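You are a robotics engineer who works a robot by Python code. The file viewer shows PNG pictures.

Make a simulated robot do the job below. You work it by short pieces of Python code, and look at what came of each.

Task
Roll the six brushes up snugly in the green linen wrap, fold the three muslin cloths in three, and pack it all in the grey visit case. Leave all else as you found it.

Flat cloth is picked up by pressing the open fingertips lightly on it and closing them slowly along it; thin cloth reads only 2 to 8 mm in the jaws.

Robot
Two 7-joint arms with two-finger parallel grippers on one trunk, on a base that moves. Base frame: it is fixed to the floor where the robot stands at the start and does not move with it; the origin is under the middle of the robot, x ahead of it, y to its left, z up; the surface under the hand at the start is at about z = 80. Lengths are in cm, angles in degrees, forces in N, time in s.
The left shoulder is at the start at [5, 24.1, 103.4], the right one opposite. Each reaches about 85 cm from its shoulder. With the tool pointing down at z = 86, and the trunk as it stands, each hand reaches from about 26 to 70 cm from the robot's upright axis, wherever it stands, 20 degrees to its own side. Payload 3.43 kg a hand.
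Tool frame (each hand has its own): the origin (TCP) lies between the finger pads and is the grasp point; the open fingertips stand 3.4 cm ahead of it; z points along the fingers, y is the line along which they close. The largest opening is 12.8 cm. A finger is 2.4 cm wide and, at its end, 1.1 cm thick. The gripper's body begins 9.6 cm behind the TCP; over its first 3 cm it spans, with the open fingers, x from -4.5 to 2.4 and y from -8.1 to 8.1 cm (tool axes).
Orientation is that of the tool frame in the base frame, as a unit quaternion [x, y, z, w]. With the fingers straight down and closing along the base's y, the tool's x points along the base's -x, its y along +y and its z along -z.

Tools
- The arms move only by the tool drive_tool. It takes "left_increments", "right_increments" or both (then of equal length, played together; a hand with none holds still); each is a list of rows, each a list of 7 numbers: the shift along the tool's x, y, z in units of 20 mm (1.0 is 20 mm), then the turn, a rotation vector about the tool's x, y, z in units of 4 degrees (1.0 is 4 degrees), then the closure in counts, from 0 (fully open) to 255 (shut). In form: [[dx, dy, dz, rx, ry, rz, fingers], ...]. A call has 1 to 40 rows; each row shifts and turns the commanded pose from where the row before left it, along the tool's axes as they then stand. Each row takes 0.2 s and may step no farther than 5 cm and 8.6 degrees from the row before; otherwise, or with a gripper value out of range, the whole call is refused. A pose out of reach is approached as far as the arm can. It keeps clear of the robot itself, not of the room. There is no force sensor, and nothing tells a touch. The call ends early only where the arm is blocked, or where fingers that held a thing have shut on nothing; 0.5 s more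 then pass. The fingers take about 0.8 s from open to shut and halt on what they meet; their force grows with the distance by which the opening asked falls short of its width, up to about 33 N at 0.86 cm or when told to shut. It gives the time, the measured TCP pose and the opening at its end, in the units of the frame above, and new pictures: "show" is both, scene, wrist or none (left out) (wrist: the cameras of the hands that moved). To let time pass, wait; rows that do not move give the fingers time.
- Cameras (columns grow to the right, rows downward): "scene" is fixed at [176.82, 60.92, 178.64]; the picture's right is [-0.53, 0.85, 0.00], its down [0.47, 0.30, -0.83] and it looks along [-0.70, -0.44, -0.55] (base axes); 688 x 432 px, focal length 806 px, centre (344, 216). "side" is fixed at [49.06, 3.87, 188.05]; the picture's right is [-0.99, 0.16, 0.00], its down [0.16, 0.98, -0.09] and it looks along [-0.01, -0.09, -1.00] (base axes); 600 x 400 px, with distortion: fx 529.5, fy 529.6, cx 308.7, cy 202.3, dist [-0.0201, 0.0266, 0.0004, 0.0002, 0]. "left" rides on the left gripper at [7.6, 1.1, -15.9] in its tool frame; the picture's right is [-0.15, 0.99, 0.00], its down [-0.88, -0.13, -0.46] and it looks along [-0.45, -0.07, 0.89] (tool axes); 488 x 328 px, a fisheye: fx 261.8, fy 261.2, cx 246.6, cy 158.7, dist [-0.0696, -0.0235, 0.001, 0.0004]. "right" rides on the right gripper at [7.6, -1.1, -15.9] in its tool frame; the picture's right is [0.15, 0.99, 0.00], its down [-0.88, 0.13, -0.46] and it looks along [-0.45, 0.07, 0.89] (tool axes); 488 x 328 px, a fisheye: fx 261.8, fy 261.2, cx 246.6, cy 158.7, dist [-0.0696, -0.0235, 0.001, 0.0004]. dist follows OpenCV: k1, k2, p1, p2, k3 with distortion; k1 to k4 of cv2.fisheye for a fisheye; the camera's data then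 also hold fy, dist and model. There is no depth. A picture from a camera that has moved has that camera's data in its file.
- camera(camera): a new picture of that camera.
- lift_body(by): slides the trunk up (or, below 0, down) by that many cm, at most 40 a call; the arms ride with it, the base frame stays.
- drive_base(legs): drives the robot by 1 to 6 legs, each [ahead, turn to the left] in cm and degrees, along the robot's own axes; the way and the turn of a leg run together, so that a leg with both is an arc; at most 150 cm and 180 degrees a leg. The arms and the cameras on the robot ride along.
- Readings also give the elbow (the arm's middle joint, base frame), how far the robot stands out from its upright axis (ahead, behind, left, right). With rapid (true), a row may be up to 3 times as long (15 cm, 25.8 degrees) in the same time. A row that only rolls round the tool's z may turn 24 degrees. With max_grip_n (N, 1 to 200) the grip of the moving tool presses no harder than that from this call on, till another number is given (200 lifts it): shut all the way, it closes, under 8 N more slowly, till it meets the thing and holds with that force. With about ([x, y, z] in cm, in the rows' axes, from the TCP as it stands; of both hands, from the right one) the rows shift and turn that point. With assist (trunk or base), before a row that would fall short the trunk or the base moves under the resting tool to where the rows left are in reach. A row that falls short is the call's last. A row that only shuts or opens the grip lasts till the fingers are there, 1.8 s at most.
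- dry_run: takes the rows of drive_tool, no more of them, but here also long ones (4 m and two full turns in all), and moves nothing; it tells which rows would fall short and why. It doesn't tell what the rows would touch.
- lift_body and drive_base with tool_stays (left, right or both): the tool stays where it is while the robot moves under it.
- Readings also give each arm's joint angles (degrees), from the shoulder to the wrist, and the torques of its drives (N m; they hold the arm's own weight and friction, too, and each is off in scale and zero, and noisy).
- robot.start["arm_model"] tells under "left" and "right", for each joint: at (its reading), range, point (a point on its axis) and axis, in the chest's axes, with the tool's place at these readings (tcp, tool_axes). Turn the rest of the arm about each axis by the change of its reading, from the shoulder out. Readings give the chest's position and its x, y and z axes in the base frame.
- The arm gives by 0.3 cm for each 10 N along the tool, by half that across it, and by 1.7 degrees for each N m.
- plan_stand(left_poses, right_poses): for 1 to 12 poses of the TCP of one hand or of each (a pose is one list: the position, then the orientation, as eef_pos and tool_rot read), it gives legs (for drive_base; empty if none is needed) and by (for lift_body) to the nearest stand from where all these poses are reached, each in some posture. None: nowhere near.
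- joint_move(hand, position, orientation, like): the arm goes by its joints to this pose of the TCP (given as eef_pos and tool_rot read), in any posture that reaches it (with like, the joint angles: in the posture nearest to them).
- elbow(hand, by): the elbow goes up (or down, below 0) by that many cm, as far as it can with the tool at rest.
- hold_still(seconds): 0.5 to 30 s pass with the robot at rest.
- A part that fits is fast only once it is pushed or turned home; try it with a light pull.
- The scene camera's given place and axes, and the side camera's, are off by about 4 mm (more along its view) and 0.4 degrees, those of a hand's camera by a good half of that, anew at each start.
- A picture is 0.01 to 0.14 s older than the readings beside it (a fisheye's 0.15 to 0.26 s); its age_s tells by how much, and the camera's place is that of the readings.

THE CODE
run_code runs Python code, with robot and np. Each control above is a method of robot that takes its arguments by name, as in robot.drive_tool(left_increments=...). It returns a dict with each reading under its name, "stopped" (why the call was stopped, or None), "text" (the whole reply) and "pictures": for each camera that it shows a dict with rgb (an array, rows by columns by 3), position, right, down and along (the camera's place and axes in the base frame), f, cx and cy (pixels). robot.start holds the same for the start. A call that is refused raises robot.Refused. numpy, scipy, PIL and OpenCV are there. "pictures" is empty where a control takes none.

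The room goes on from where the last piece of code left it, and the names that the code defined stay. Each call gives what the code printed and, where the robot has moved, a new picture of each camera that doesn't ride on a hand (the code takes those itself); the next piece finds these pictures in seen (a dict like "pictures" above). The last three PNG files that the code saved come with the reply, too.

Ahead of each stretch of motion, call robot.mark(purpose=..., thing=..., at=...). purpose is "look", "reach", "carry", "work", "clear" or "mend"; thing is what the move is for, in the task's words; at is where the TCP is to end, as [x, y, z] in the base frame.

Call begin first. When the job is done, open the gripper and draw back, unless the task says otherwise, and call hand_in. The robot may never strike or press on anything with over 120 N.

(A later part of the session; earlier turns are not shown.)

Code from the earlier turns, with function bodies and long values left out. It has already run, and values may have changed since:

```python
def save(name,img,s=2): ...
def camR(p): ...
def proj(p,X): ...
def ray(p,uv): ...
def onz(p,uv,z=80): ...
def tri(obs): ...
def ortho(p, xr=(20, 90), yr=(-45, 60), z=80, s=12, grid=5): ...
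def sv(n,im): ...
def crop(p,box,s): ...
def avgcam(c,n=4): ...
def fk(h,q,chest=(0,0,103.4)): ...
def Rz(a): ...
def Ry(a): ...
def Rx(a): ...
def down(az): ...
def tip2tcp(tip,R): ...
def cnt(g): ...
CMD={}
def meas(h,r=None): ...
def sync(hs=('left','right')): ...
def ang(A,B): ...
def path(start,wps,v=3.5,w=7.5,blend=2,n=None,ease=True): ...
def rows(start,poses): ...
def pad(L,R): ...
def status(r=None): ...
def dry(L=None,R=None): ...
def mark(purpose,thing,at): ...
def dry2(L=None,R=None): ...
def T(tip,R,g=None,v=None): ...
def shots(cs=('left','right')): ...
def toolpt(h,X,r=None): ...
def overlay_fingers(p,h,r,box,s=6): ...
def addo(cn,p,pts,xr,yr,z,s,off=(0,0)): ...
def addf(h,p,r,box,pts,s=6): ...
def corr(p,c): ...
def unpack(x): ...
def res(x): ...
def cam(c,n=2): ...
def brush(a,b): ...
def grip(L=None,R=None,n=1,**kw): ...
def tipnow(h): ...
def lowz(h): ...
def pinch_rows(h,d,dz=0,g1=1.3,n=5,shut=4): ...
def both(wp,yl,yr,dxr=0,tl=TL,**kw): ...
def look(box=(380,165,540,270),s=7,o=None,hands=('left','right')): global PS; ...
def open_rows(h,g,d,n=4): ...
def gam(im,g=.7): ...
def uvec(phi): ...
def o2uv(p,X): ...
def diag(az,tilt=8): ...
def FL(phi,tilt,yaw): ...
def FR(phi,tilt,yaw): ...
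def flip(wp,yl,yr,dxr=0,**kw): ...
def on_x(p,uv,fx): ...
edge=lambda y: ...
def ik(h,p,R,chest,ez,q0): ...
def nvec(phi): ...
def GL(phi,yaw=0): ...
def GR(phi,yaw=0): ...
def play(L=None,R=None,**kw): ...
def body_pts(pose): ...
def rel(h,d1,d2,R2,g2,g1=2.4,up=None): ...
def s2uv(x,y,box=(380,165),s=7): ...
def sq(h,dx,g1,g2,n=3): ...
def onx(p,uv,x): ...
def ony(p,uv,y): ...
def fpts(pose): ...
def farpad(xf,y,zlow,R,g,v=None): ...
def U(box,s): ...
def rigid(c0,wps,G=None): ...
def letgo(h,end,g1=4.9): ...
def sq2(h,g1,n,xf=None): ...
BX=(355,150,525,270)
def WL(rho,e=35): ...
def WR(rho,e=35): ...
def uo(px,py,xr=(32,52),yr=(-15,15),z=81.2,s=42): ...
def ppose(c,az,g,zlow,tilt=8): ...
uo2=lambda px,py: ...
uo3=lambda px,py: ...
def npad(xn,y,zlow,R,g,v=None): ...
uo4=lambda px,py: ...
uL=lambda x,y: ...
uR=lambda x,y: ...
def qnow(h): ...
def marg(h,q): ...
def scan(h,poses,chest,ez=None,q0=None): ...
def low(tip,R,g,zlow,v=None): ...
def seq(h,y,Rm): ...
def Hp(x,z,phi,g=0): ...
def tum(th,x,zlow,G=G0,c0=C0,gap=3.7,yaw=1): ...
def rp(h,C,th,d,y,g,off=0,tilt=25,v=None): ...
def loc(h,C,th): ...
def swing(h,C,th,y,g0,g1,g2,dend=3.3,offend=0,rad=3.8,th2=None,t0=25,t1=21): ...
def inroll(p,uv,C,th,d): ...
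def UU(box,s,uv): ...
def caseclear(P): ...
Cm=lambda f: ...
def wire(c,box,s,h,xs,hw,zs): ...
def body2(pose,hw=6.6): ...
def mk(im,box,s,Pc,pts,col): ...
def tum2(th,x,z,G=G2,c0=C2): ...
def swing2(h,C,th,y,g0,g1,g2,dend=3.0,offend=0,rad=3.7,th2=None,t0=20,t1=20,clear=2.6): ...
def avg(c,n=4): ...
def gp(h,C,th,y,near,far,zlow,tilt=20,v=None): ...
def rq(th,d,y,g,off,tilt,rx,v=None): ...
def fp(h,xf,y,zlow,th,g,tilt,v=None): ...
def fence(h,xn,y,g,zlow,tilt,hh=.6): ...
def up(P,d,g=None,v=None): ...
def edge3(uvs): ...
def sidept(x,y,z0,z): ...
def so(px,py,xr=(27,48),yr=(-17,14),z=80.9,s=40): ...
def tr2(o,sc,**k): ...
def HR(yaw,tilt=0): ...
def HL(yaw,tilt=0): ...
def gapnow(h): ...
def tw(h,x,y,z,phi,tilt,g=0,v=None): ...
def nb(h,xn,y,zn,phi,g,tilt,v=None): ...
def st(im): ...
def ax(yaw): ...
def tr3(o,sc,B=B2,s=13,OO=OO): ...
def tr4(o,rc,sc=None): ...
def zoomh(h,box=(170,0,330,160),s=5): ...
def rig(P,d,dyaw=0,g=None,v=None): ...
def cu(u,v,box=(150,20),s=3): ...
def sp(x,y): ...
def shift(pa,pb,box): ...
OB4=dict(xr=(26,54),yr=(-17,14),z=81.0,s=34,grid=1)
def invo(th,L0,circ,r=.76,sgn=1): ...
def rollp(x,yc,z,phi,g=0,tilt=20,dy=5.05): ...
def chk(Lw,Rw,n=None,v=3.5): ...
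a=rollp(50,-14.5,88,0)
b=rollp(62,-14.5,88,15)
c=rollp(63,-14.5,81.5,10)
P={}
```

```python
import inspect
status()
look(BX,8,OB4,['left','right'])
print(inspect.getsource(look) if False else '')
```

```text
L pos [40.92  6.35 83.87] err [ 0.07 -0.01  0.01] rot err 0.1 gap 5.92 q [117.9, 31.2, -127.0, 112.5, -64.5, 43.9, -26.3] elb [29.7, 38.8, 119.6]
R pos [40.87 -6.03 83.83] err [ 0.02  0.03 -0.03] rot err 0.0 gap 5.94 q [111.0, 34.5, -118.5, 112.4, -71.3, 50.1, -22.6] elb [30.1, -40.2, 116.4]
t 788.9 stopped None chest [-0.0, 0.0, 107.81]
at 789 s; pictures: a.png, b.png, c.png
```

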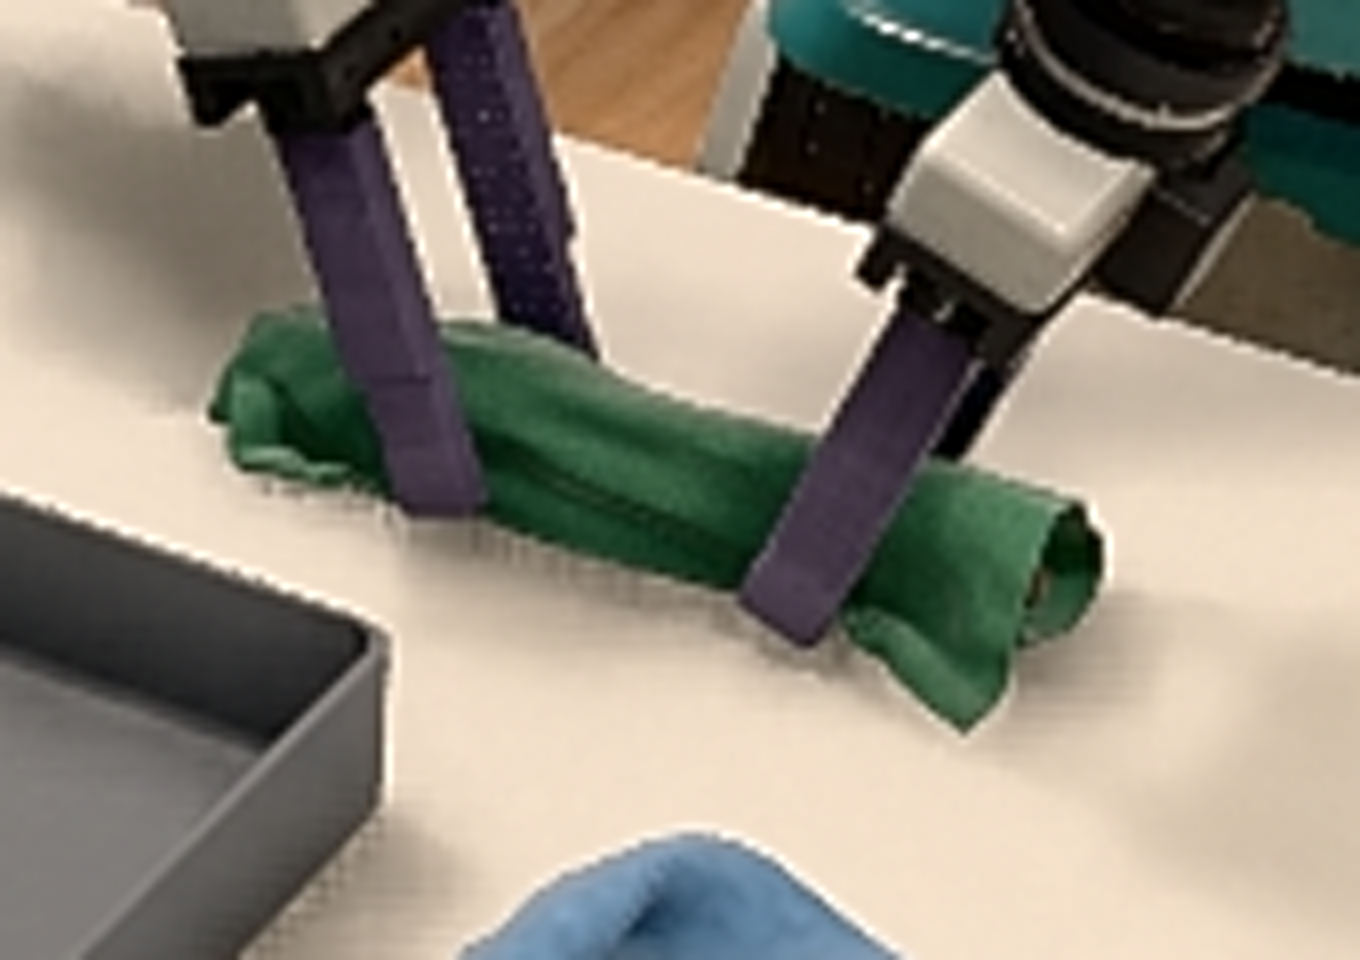

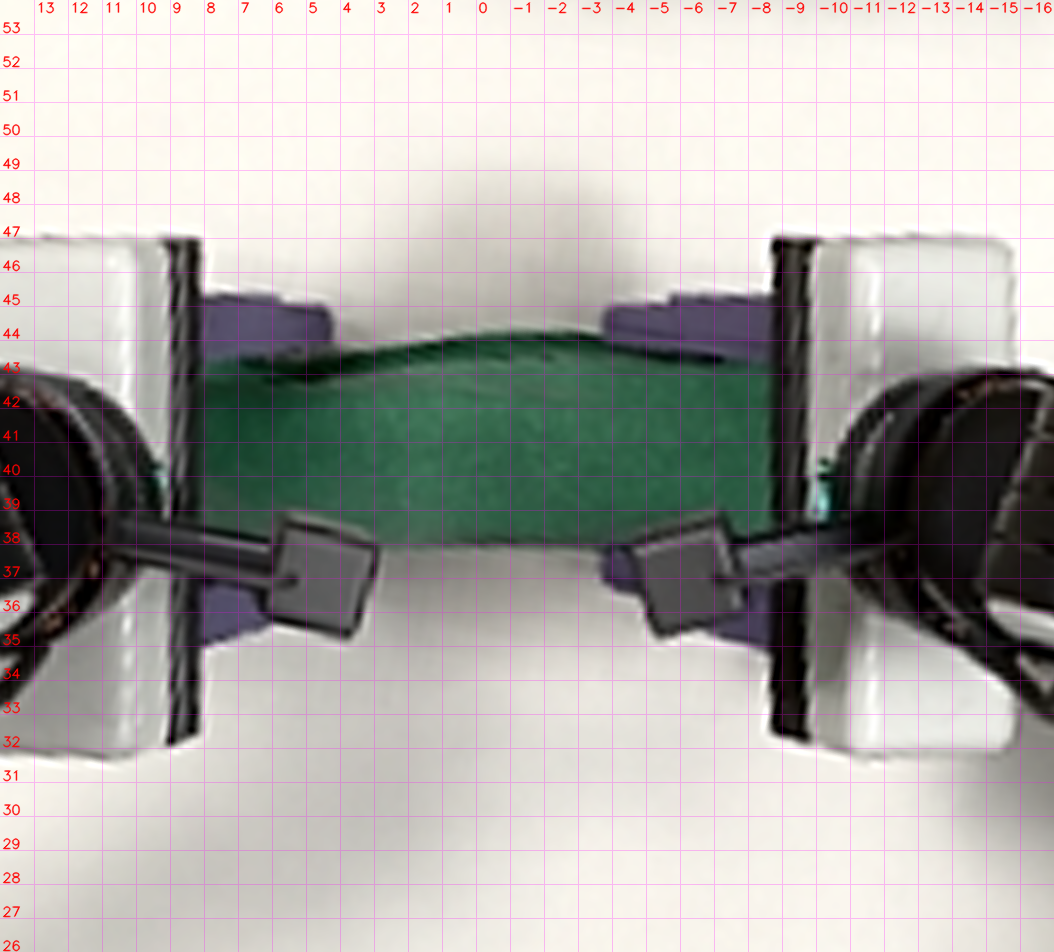

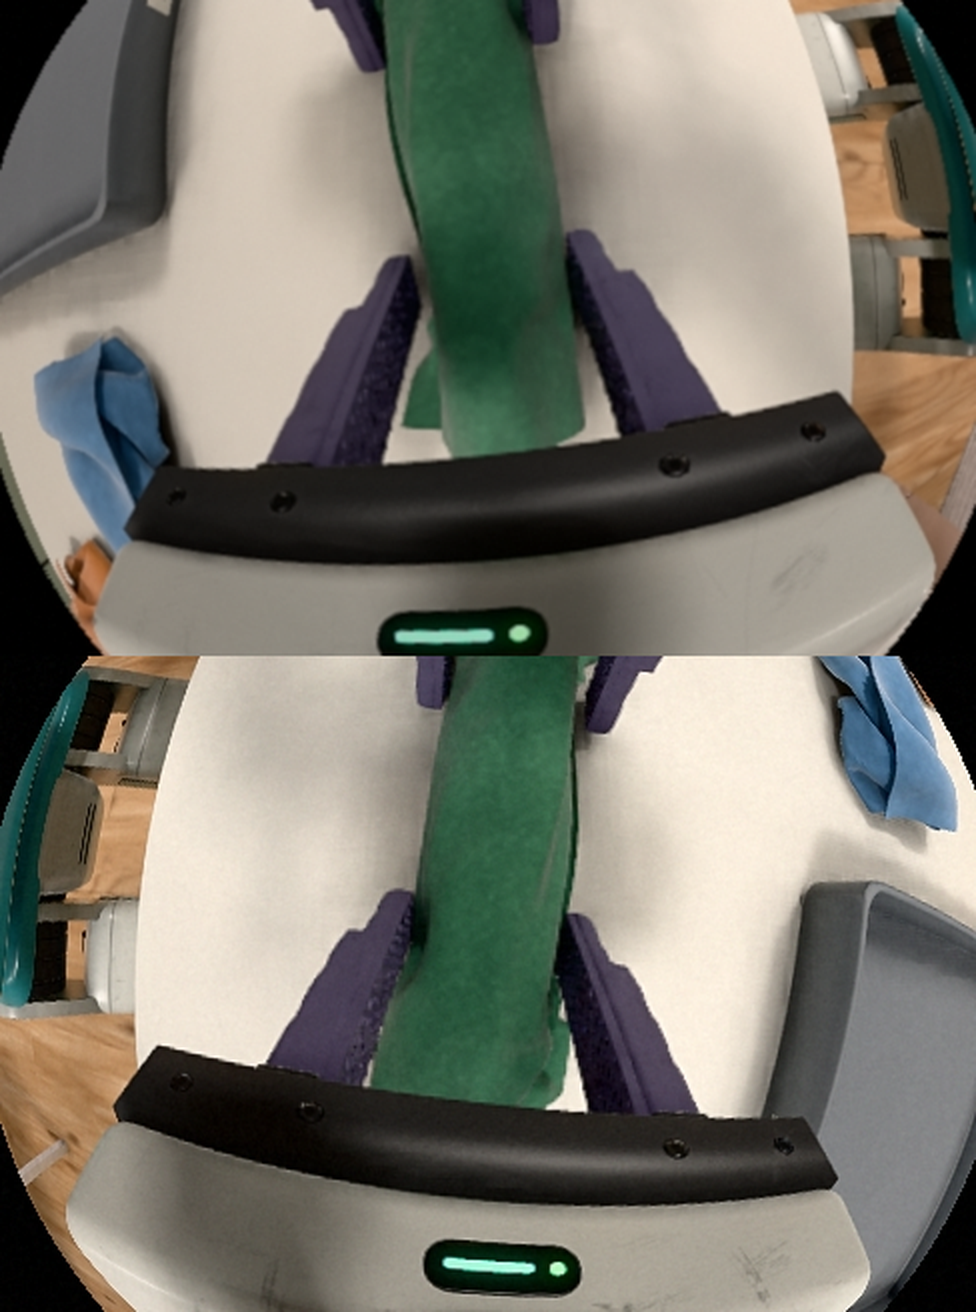

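```python
import types
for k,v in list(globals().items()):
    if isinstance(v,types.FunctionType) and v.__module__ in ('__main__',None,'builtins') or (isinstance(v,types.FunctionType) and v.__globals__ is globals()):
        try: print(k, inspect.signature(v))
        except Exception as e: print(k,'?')
ps=cam('scene'); pd=cam('side')
from PIL import Image
Image.fromarray(ps['rgb']).resize((1376,864),Image.LANCZOS).save('a.png')
Image.fromarray(pd['rgb']).resize((1200,800),Image.LANCZOS).save('b.png')
```

```text
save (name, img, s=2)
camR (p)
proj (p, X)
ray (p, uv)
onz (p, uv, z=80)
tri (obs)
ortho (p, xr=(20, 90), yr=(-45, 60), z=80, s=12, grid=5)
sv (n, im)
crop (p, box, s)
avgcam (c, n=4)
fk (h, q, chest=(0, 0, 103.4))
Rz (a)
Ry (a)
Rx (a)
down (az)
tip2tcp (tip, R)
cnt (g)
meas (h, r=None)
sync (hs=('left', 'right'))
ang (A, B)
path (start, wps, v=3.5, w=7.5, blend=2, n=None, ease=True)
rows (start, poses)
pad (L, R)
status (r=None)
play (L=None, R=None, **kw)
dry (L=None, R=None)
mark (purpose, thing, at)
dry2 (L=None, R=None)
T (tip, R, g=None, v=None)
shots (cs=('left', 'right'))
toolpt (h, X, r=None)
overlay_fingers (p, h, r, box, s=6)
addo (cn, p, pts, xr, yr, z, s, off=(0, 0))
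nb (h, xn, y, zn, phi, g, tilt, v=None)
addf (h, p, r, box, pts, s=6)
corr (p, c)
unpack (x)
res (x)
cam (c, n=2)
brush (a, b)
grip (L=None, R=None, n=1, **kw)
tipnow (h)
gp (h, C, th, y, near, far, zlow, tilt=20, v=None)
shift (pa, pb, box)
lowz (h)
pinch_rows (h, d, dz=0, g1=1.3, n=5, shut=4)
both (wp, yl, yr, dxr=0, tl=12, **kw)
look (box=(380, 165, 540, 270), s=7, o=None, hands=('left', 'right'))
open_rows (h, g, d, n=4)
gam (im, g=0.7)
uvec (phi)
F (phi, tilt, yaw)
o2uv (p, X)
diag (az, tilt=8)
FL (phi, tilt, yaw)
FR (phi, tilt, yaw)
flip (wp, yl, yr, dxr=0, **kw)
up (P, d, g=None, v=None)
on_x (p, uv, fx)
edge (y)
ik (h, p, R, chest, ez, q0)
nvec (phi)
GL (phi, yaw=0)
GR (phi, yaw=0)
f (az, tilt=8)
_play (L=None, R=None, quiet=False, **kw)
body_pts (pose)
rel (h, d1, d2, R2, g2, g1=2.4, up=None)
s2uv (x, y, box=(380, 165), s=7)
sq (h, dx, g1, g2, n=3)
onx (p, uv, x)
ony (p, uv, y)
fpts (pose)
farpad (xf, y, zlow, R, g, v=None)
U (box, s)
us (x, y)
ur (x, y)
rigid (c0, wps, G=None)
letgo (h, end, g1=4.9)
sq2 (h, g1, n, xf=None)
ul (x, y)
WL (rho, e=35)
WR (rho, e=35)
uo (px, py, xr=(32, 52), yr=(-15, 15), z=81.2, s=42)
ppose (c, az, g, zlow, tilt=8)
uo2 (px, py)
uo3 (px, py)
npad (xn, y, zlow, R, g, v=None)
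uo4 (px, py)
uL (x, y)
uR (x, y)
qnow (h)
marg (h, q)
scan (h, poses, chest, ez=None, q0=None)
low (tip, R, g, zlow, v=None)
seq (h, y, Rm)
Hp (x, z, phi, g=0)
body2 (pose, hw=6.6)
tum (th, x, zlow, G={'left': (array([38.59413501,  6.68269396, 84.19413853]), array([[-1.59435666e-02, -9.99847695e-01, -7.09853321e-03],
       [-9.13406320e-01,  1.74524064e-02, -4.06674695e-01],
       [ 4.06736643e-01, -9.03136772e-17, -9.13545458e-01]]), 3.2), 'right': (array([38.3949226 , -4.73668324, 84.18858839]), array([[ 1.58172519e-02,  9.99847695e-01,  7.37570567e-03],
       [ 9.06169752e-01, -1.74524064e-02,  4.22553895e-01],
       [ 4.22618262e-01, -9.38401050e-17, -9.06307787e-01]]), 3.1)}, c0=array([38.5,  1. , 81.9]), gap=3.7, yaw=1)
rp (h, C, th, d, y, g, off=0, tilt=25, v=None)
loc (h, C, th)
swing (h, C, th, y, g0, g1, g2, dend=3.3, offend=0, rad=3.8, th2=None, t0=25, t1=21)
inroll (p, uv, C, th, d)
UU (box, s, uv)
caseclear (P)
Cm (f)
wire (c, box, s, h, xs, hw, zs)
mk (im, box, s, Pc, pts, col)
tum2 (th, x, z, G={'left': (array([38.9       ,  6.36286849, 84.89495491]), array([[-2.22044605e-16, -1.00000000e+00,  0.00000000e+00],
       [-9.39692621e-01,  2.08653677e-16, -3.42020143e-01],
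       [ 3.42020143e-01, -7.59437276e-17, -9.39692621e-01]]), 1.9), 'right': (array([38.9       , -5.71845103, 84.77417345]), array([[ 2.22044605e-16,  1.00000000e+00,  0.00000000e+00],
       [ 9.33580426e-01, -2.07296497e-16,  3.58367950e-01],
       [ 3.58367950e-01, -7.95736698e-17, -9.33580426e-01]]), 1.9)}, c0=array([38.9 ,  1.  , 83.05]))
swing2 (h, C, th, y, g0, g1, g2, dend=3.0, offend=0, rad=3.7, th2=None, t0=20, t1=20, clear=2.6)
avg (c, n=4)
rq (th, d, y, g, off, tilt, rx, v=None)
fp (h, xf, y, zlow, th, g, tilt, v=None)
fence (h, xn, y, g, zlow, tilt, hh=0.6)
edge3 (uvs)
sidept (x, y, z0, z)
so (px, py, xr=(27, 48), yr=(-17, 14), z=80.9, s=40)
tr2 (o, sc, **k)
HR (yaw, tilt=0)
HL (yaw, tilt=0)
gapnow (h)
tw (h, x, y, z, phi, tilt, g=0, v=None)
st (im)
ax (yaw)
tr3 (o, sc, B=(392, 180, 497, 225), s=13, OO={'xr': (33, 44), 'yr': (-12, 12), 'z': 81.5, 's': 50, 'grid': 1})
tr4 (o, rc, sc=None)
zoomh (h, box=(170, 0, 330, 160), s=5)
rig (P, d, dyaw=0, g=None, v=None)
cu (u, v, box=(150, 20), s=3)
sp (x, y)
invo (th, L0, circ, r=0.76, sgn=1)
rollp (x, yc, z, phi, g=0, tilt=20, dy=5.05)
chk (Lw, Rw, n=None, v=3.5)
at 789 s; pictures: a.png, b.png
```

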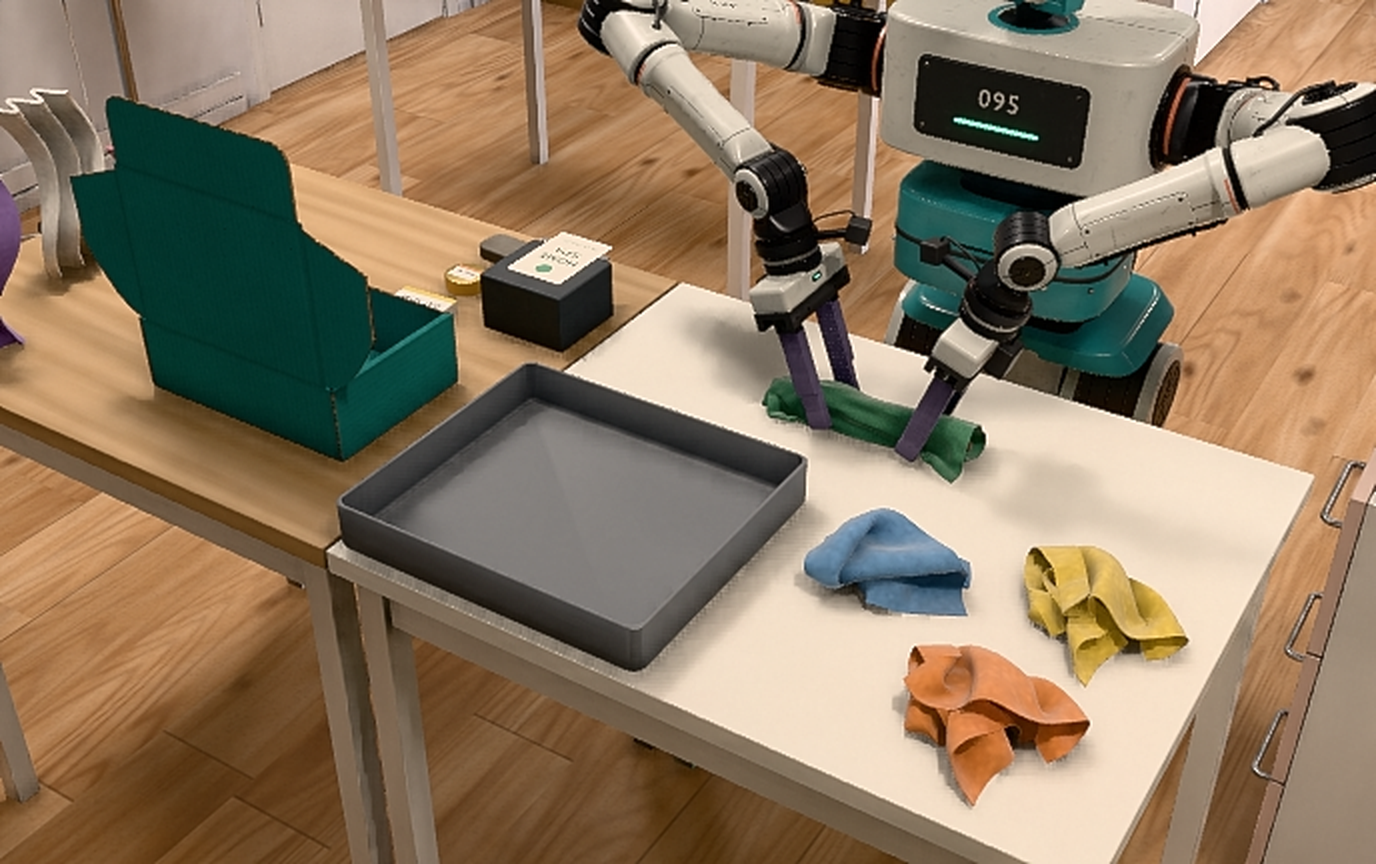

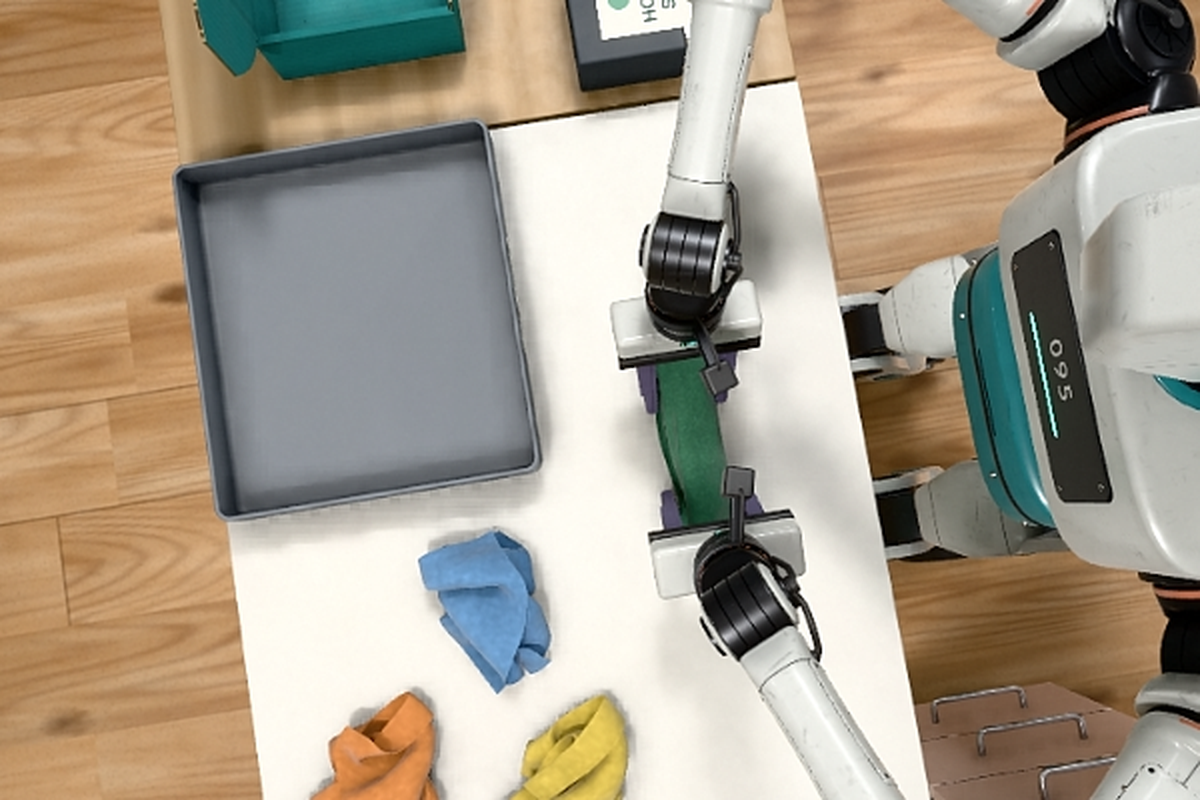

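```python
np.set_printoptions(precision=2,suppress=True,linewidth=160)
print(CMD)
print(rollp(40.85,0.15,80.25,0,6.0))
print(low((40.85,5.2),FL(0,20,0),6.0,80.25))
pa=avg('scene',6)
im=crop(pa,(455,195,505,250),18)
sv('a.png',gam(im,0.7) if True else im)
im=crop(pa,(370,175,420,225),18)
sv('b.png',gam(im,0.7))
```

```text
{'left': (array([40.85,  6.36, 83.86]), array([[-0.  , -1.  ,  0.  ],
       [-0.94,  0.  , -0.34],
       [ 0.34, -0.  , -0.94]]), 6.0), 'right': (array([40.85, -6.06, 83.86]), array([[ 0.  ,  1.  ,  0.  ],
       [ 0.94, -0.  ,  0.34],
       [ 0.34, -0.  , -0.94]]), 6.0)}
((array([40.75,  6.36, 83.44]), array([[-0.  , -1.  ,  0.  ],
       [-0.94,  0.  , -0.34],
       [ 0.34, -0.  , -0.94]]), 6.0), (array([40.9 , -6.06, 83.44]), array([[ 0.  ,  1.  ,  0.  ],
       [ 0.94, -0.  ,  0.34],
       [ 0.34, -0.  , -0.94]]), 6.0))
(array([40.85,  6.36, 83.86]), array([[-0.  , -1.  ,  0.  ],
       [-0.94,  0.  , -0.34],
       [ 0.34, -0.  , -0.94]]), 6.0)
at 789 s; pictures: a.png, b.png
```

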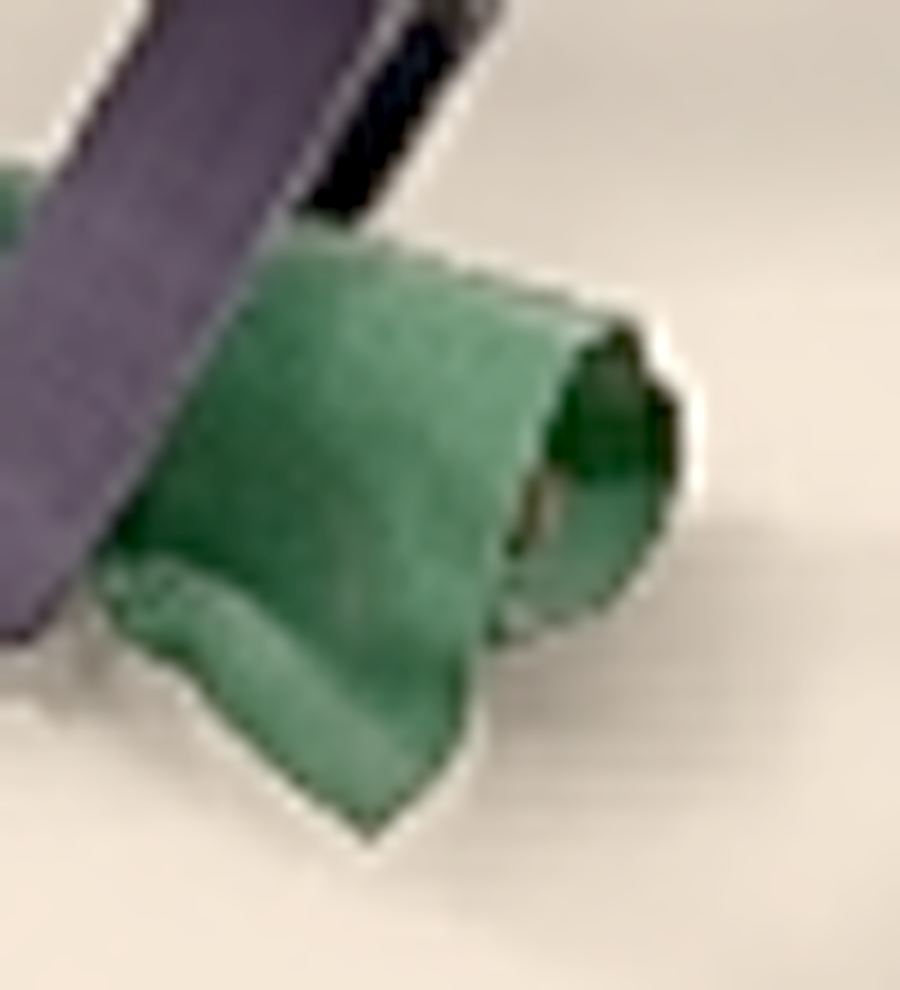

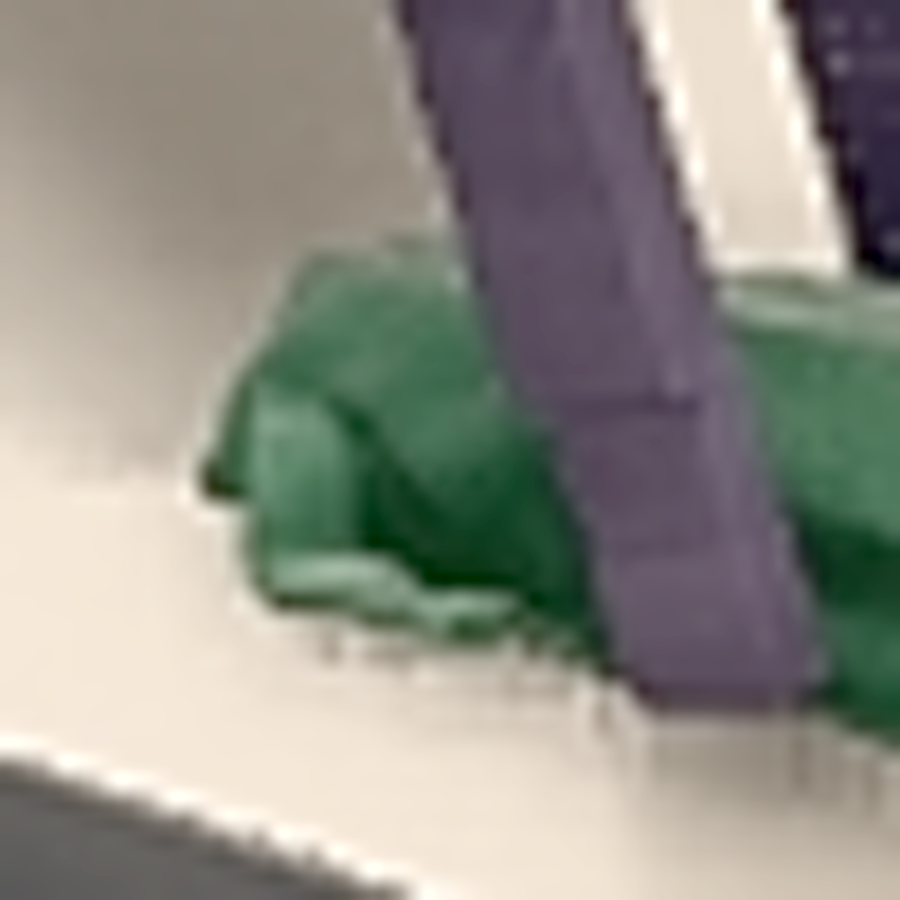

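```python
def RC(h,t,yaw=0,phi=0):
    s=1 if h=='left' else -1
    t_=np.radians(t)
    z=np.array([0,-s*np.sin(t_),-np.cos(t_)]); x=np.array([-1.,0,0]); y=np.cross(z,x)
    return Rz(yaw)@Ry(phi)@np.stack([x,y,z],1)
print(Ry(10), Rz(10))
print(HL(0,45)); print(RC('left',45))
def wd(h,t):
    s=1 if h=='left' else -1
    P0=CMD[h]
    a=up(P0,(1.2,0,0.5),8.5)
    b=up(P0,(1.2,s*1.5,6.0),8.5)
    c=T((41,s*15.5,85.5),RC(h,t),3.0)
    return [a,b,c]
for t in (45,55,65):
    Lp,Rp,ok=chk(wd('left',t),wd('right',t))
    print(t,ok,len(Lp),len(Rp))
```

```text
[[ 0.98  0.    0.17]
 [ 0.    1.    0.  ]
 [-0.17  0.    0.98]] [[ 0.98 -0.17  0.  ]
 [ 0.17  0.98  0.  ]
 [ 0.    0.    1.  ]]
[[-0.   -1.    0.  ]
 [-0.71  0.   -0.71]
 [ 0.71 -0.   -0.71]]
[[-1.    0.    0.  ]
 [ 0.    0.71 -0.71]
 [ 0.   -0.71 -0.71]]
17 rows; every row is in reach
17 every row is in reach case 9.01 99
45 True 17 17
17 rows; every row is in reach
17 every row is in reach case 9.01 99
55 True 17 17
18 rows; every row is in reach
18 every row is in reach case 9.0 99
65 True 18 18
at 789 s; pictures: scene, side
```

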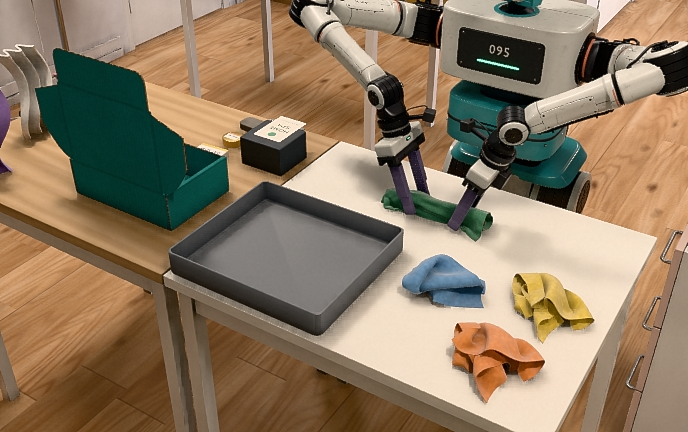

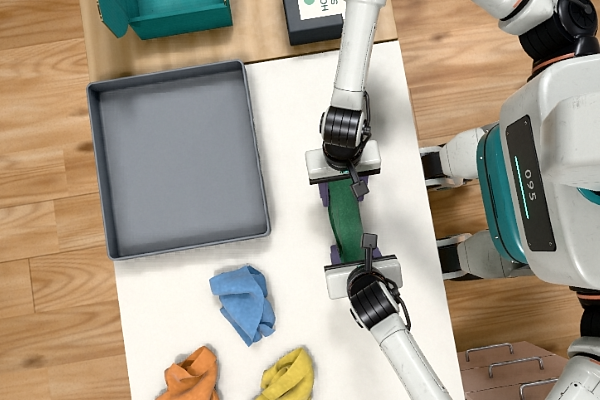

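```python
def wd(h,t):
    s=1 if h=='left' else -1
    P0=CMD[h]
    a=up(P0,(1.0,0,0.5),8.0)
    b=up(P0,(1.0,s*2.0,7.0),7.0)
    c=T((41,s*15.8,87.5),RC(h,t-8,yaw=s*12),3.0)
    d=T((41,s*16.0,85.0),RC(h,t),2.6)
    return [a,b,c,d]
Lp,Rp,ok=chk(wd('left',55),wd('right',55))
for P in (Lp,Rp):
    for p in P:
        q=fpts(p); m=(np.abs(q[:,1])<12.8)
        print(np.round(p[0],1), round(p[2],1), 'min z over roll', np.round(q[m,2].min(),1) if m.any() else None, 'min z',np.round(q[:,2].min(),1))
    print()
```

```text
18 rows; every row is in reach
18 every row is in reach case 9.81 99
[41.2  6.4 84.2] 6.7 min z over roll 80.6 min z 80.6
[41.7  6.9 86.1] 7.4 min z over roll 82.5 min z 82.5
[41.8  7.8 89. ] 7.3 min z over roll 85.3 min z 85.3
[41.8  8.8 90.6] 6.8 min z over roll 86.8 min z 86.8
[41.7  9.6 90.7] 6.5 min z over roll 86.6 min z 86.6
[41.6 10.5 90.6] 6.1 min z over roll 86.3 min z 86.3
[41.4 11.4 90.5] 5.8 min z over roll 86.0 min z 86.0
[41.3 12.2 90.4] 5.4 min z over roll 86.1 min z 85.7
[41.2 13.1 90.4] 5.1 min z over roll 86.3 min z 85.5
[41.1 13.9 90.3] 4.7 min z over roll 86.6 min z 85.4
[41.  14.8 90.2] 4.4 min z over roll 88.4 min z 85.4
[40.8 15.7 90.1] 4.0 min z over roll 88.9 min z 85.3
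[40.7 16.5 90. ] 3.7 min z over roll 88.9 min z 85.4
[40.6 17.4 89.9] 3.3 min z over roll None min z 85.5
[40.6 18.1 89.5] 3.0 min z over roll None min z 85.2
[40.7 18.5 88.3] 2.8 min z over roll None min z 84.3
[40.9 18.7 87.3] 2.6 min z over roll None min z 83.3
[41.  18.8 87. ] 2.6 min z over roll None min z 83.0

[41.2 -6.1 84.2] 6.7 min z over roll 80.6 min z 80.6
[41.7 -6.6 86.1] 7.4 min z over roll 82.5 min z 82.5
[41.8 -7.5 89. ] 7.3 min z over roll 85.3 min z 85.3
[41.8 -8.5 90.6] 6.8 min z over roll 86.8 min z 86.8
[41.7 -9.4 90.7] 6.5 min z over roll 86.6 min z 86.6
[ 41.6 -10.3  90.6] 6.1 min z over roll 86.3 min z 86.3
[ 41.4 -11.2  90.5] 5.8 min z over roll 86.0 min z 86.0
[ 41.3 -12.   90.4] 5.4 min z over roll 86.1 min z 85.7
[ 41.2 -12.9  90.4] 5.1 min z over roll 86.3 min z 85.5
[ 41.1 -13.8  90.3] 4.7 min z over roll 86.6 min z 85.4
[ 41.  -14.7  90.2] 4.4 min z over roll 88.4 min z 85.4
[ 40.8 -15.6  90.1] 4.0 min z over roll 88.9 min z 85.3
[ 40.7 -16.5  90. ] 3.7 min z over roll 88.9 min z 85.4
[ 40.6 -17.4  89.9] 3.3 min z over roll None min z 85.5
[ 40.6 -18.1  89.5] 3.0 min z over roll None min z 85.2
[ 40.7 -18.5  88.3] 2.8 min z over roll None min z 84.3
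[ 40.9 -18.7  87.3] 2.6 min z over roll None min z 83.3
[ 41.  -18.8  87. ] 2.6 min z over roll None min z 83.0
at 789 s; pictures: scene, side
```

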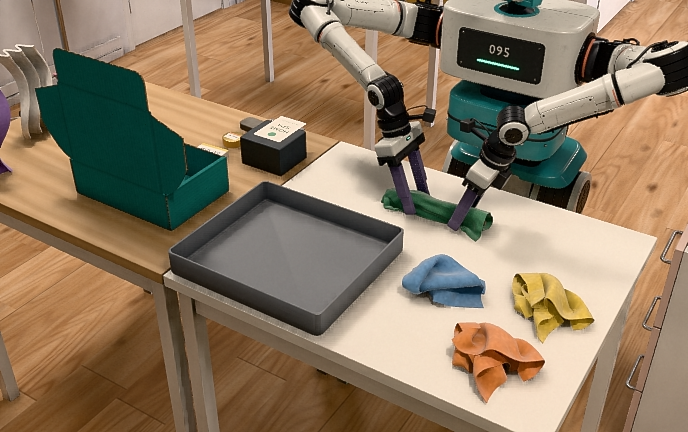

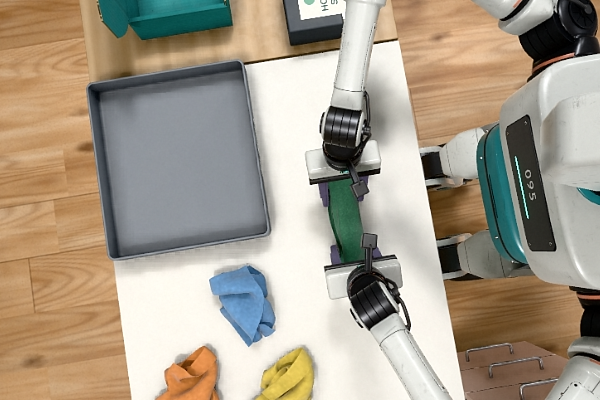

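```python
Lp=[up(CMD['left'],(0,0,0.05),7.4),up(CMD['left'],(0.1,0,0.1),7.6)]+[ (p[0],p[1],max(p[2],7.6) if i<3 else p[2]) for i,p in enumerate(Lp)]
Rp=[up(CMD['right'],(0,0,0.05),7.4),up(CMD['right'],(0.1,0,0.1),7.6)]+[ (p[0],p[1],max(p[2],7.6) if i<3 else p[2]) for i,p in enumerate(Rp)]
Lp=[tuple(p[:3]) for p in Lp]; Rp=[tuple(p[:3]) for p in Rp]
mark('reach','green linen wrap (ends of the roll)',Lp[-1][0])
r=play(Lp,Rp,max_grip_n=200)
look(BX,8,OB4,['left','right'])
```

```text
L pos [40.99 18.72 86.95] err [-0.01 -0.07 -0.  ] rot err 0.4 gap 2.62 q [96.8, 72.2, -112.0, 107.3, -34.8, 52.8, -172.9] elb [16.2, 53.1, 108.5]
R pos [ 41.01 -18.76  86.95] err [ 0.01  0.03 -0.  ] rot err 0.3 gap 2.65 q [89.1, 72.9, -102.7, 107.2, -38.2, 54.5, -170.5] elb [16.0, -53.2, 107.3]
t 793.7 stopped None chest [0.01, 0.0, 107.9]
wall 12 s, rows 20
at 794 s; pictures: scene, side, a.png, b.png, c.png
```

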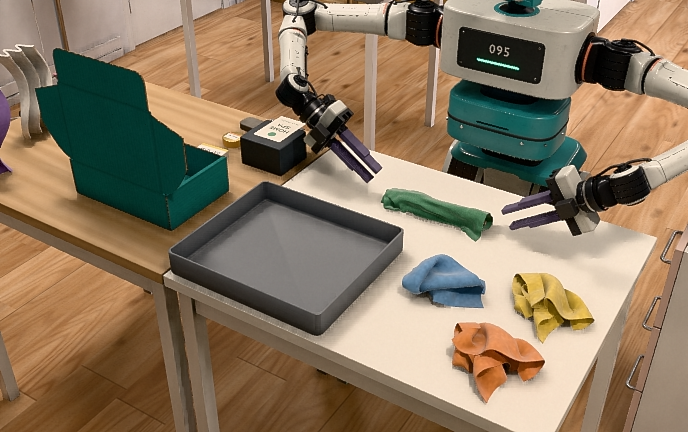

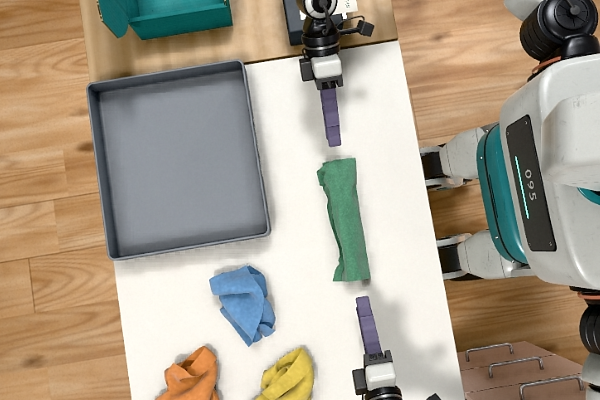

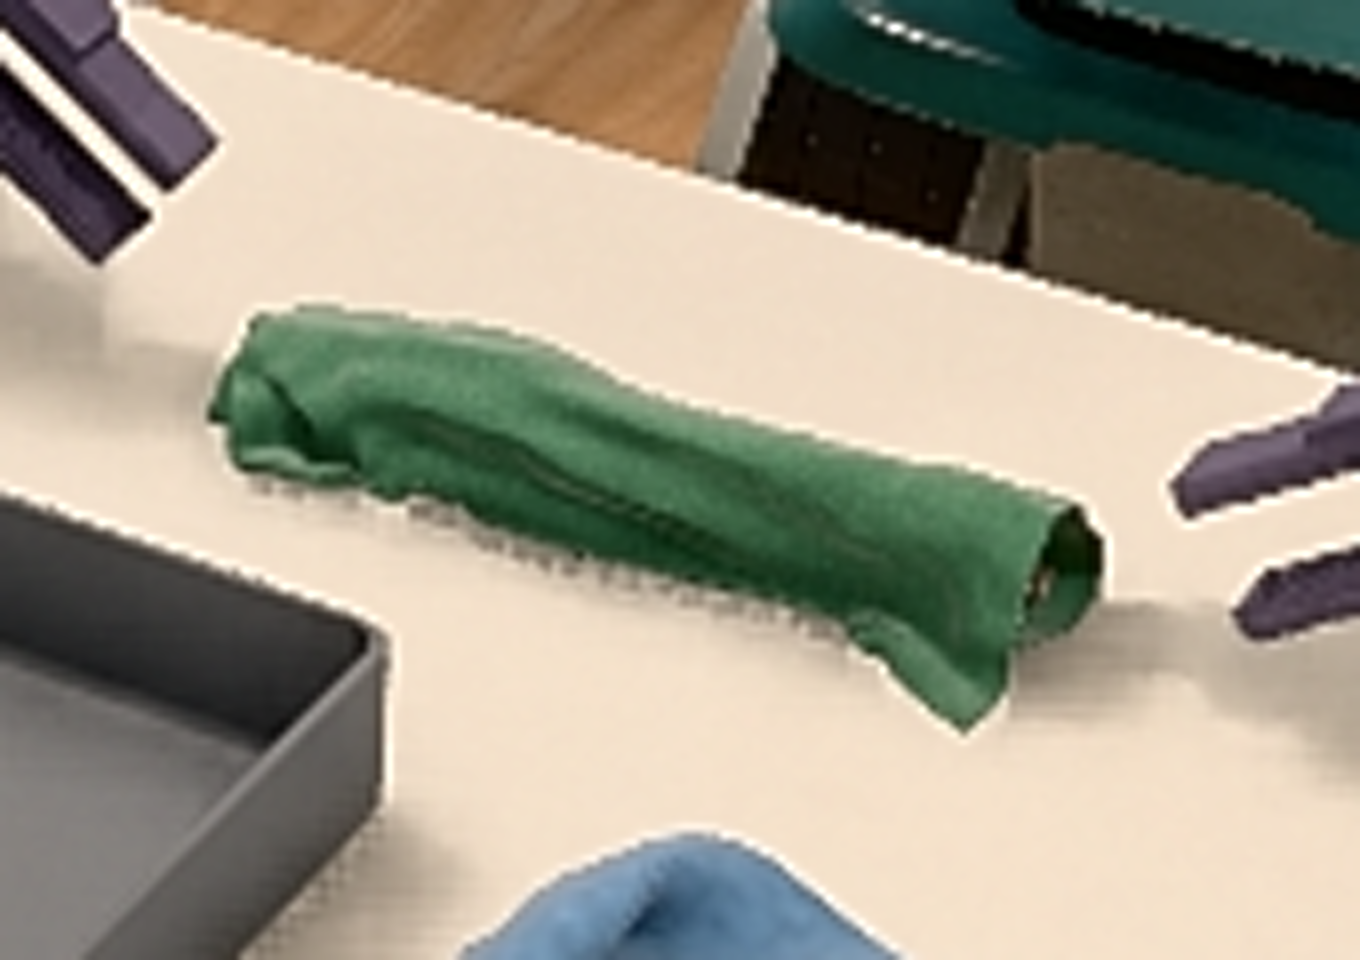

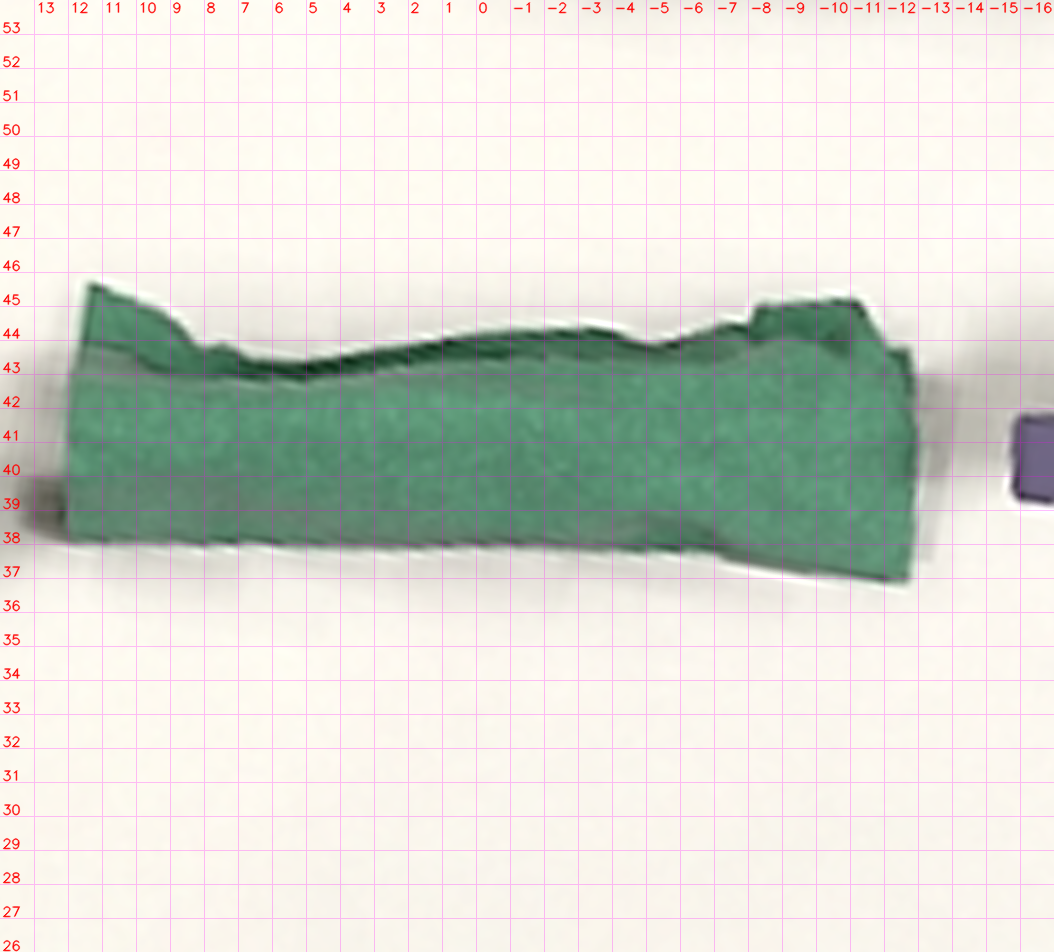

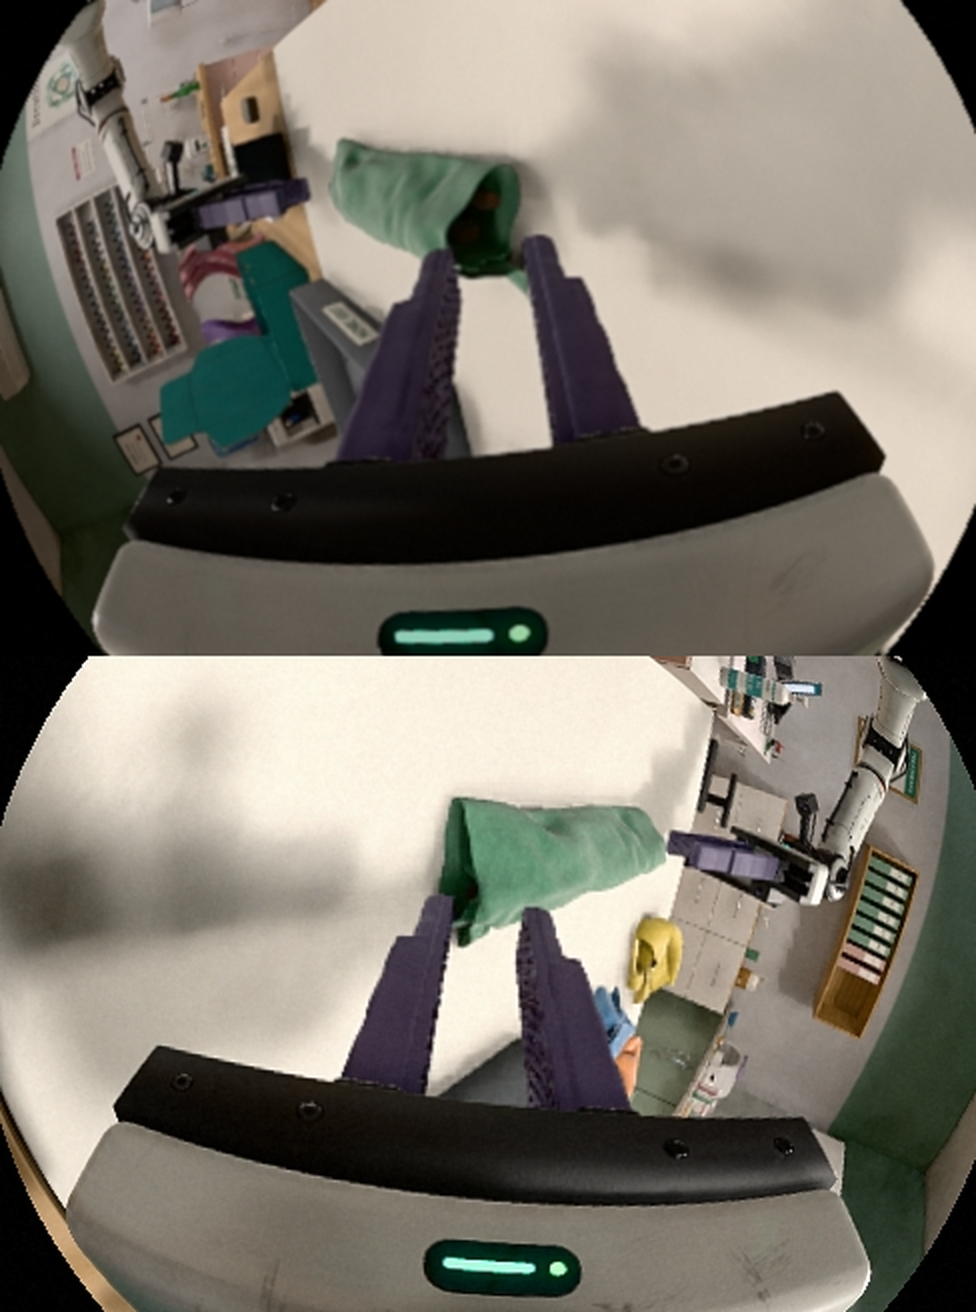

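```python
import cv2
def planeview(p,y,xr,zr,s=70,flipx=False,g=0.5,grid=True):
    xs=np.arange(xr[0],xr[1],1/s); zs=np.arange(zr[1],zr[0],-1/s)
    if flipx: xs=xs[::-1]
    X,Z=np.meshgrid(xs,zs); P=np.stack([X.ravel(),np.full(X.size,y),Z.ravel()],1)
    uv=proj(p,P).reshape(X.shape+(2,)).astype(np.float32)
    im=cv2.remap(np.asarray(p['rgb']).astype(np.float32),uv[...,0],uv[...,1],cv2.INTER_CUBIC)
    im=(255*np.clip(im/255,0,1)**g).astype(np.uint8).copy()
    if grid:
        for x in range(int(np.ceil(xr[0])),int(xr[1])+1):
            u=int((x-xr[0])*s) if not flipx else int((xr[1]-x)*s)
            cv2.line(im,(u,0),(u,12),(255,0,255),1); cv2.putText(im,str(x),(u+2,24),0,0.45,(255,0,0),1)
            for z in range(int(np.ceil(zr[0])),int(zr[1])+1):
                cv2.circle(im,(u,int((zr[1]-z)*s)),1,(255,0,255),-1)
        for z in range(int(np.ceil(zr[0])),int(zr[1])+1):
            v=int((zr[1]-z)*s); cv2.putText(im,str(z),(2,v),0,0.45,(255,0,0),1)
    return im
pl=avg('left',6); pr=avg('right',6)
sv('a.png',planeview(pl,11.8,(35,48),(78,87),80,flipx=True))
sv('b.png',planeview(pr,-12.6,(35,48),(78,87),80))
```

```text
at 794 s; pictures: a.png, b.png
```

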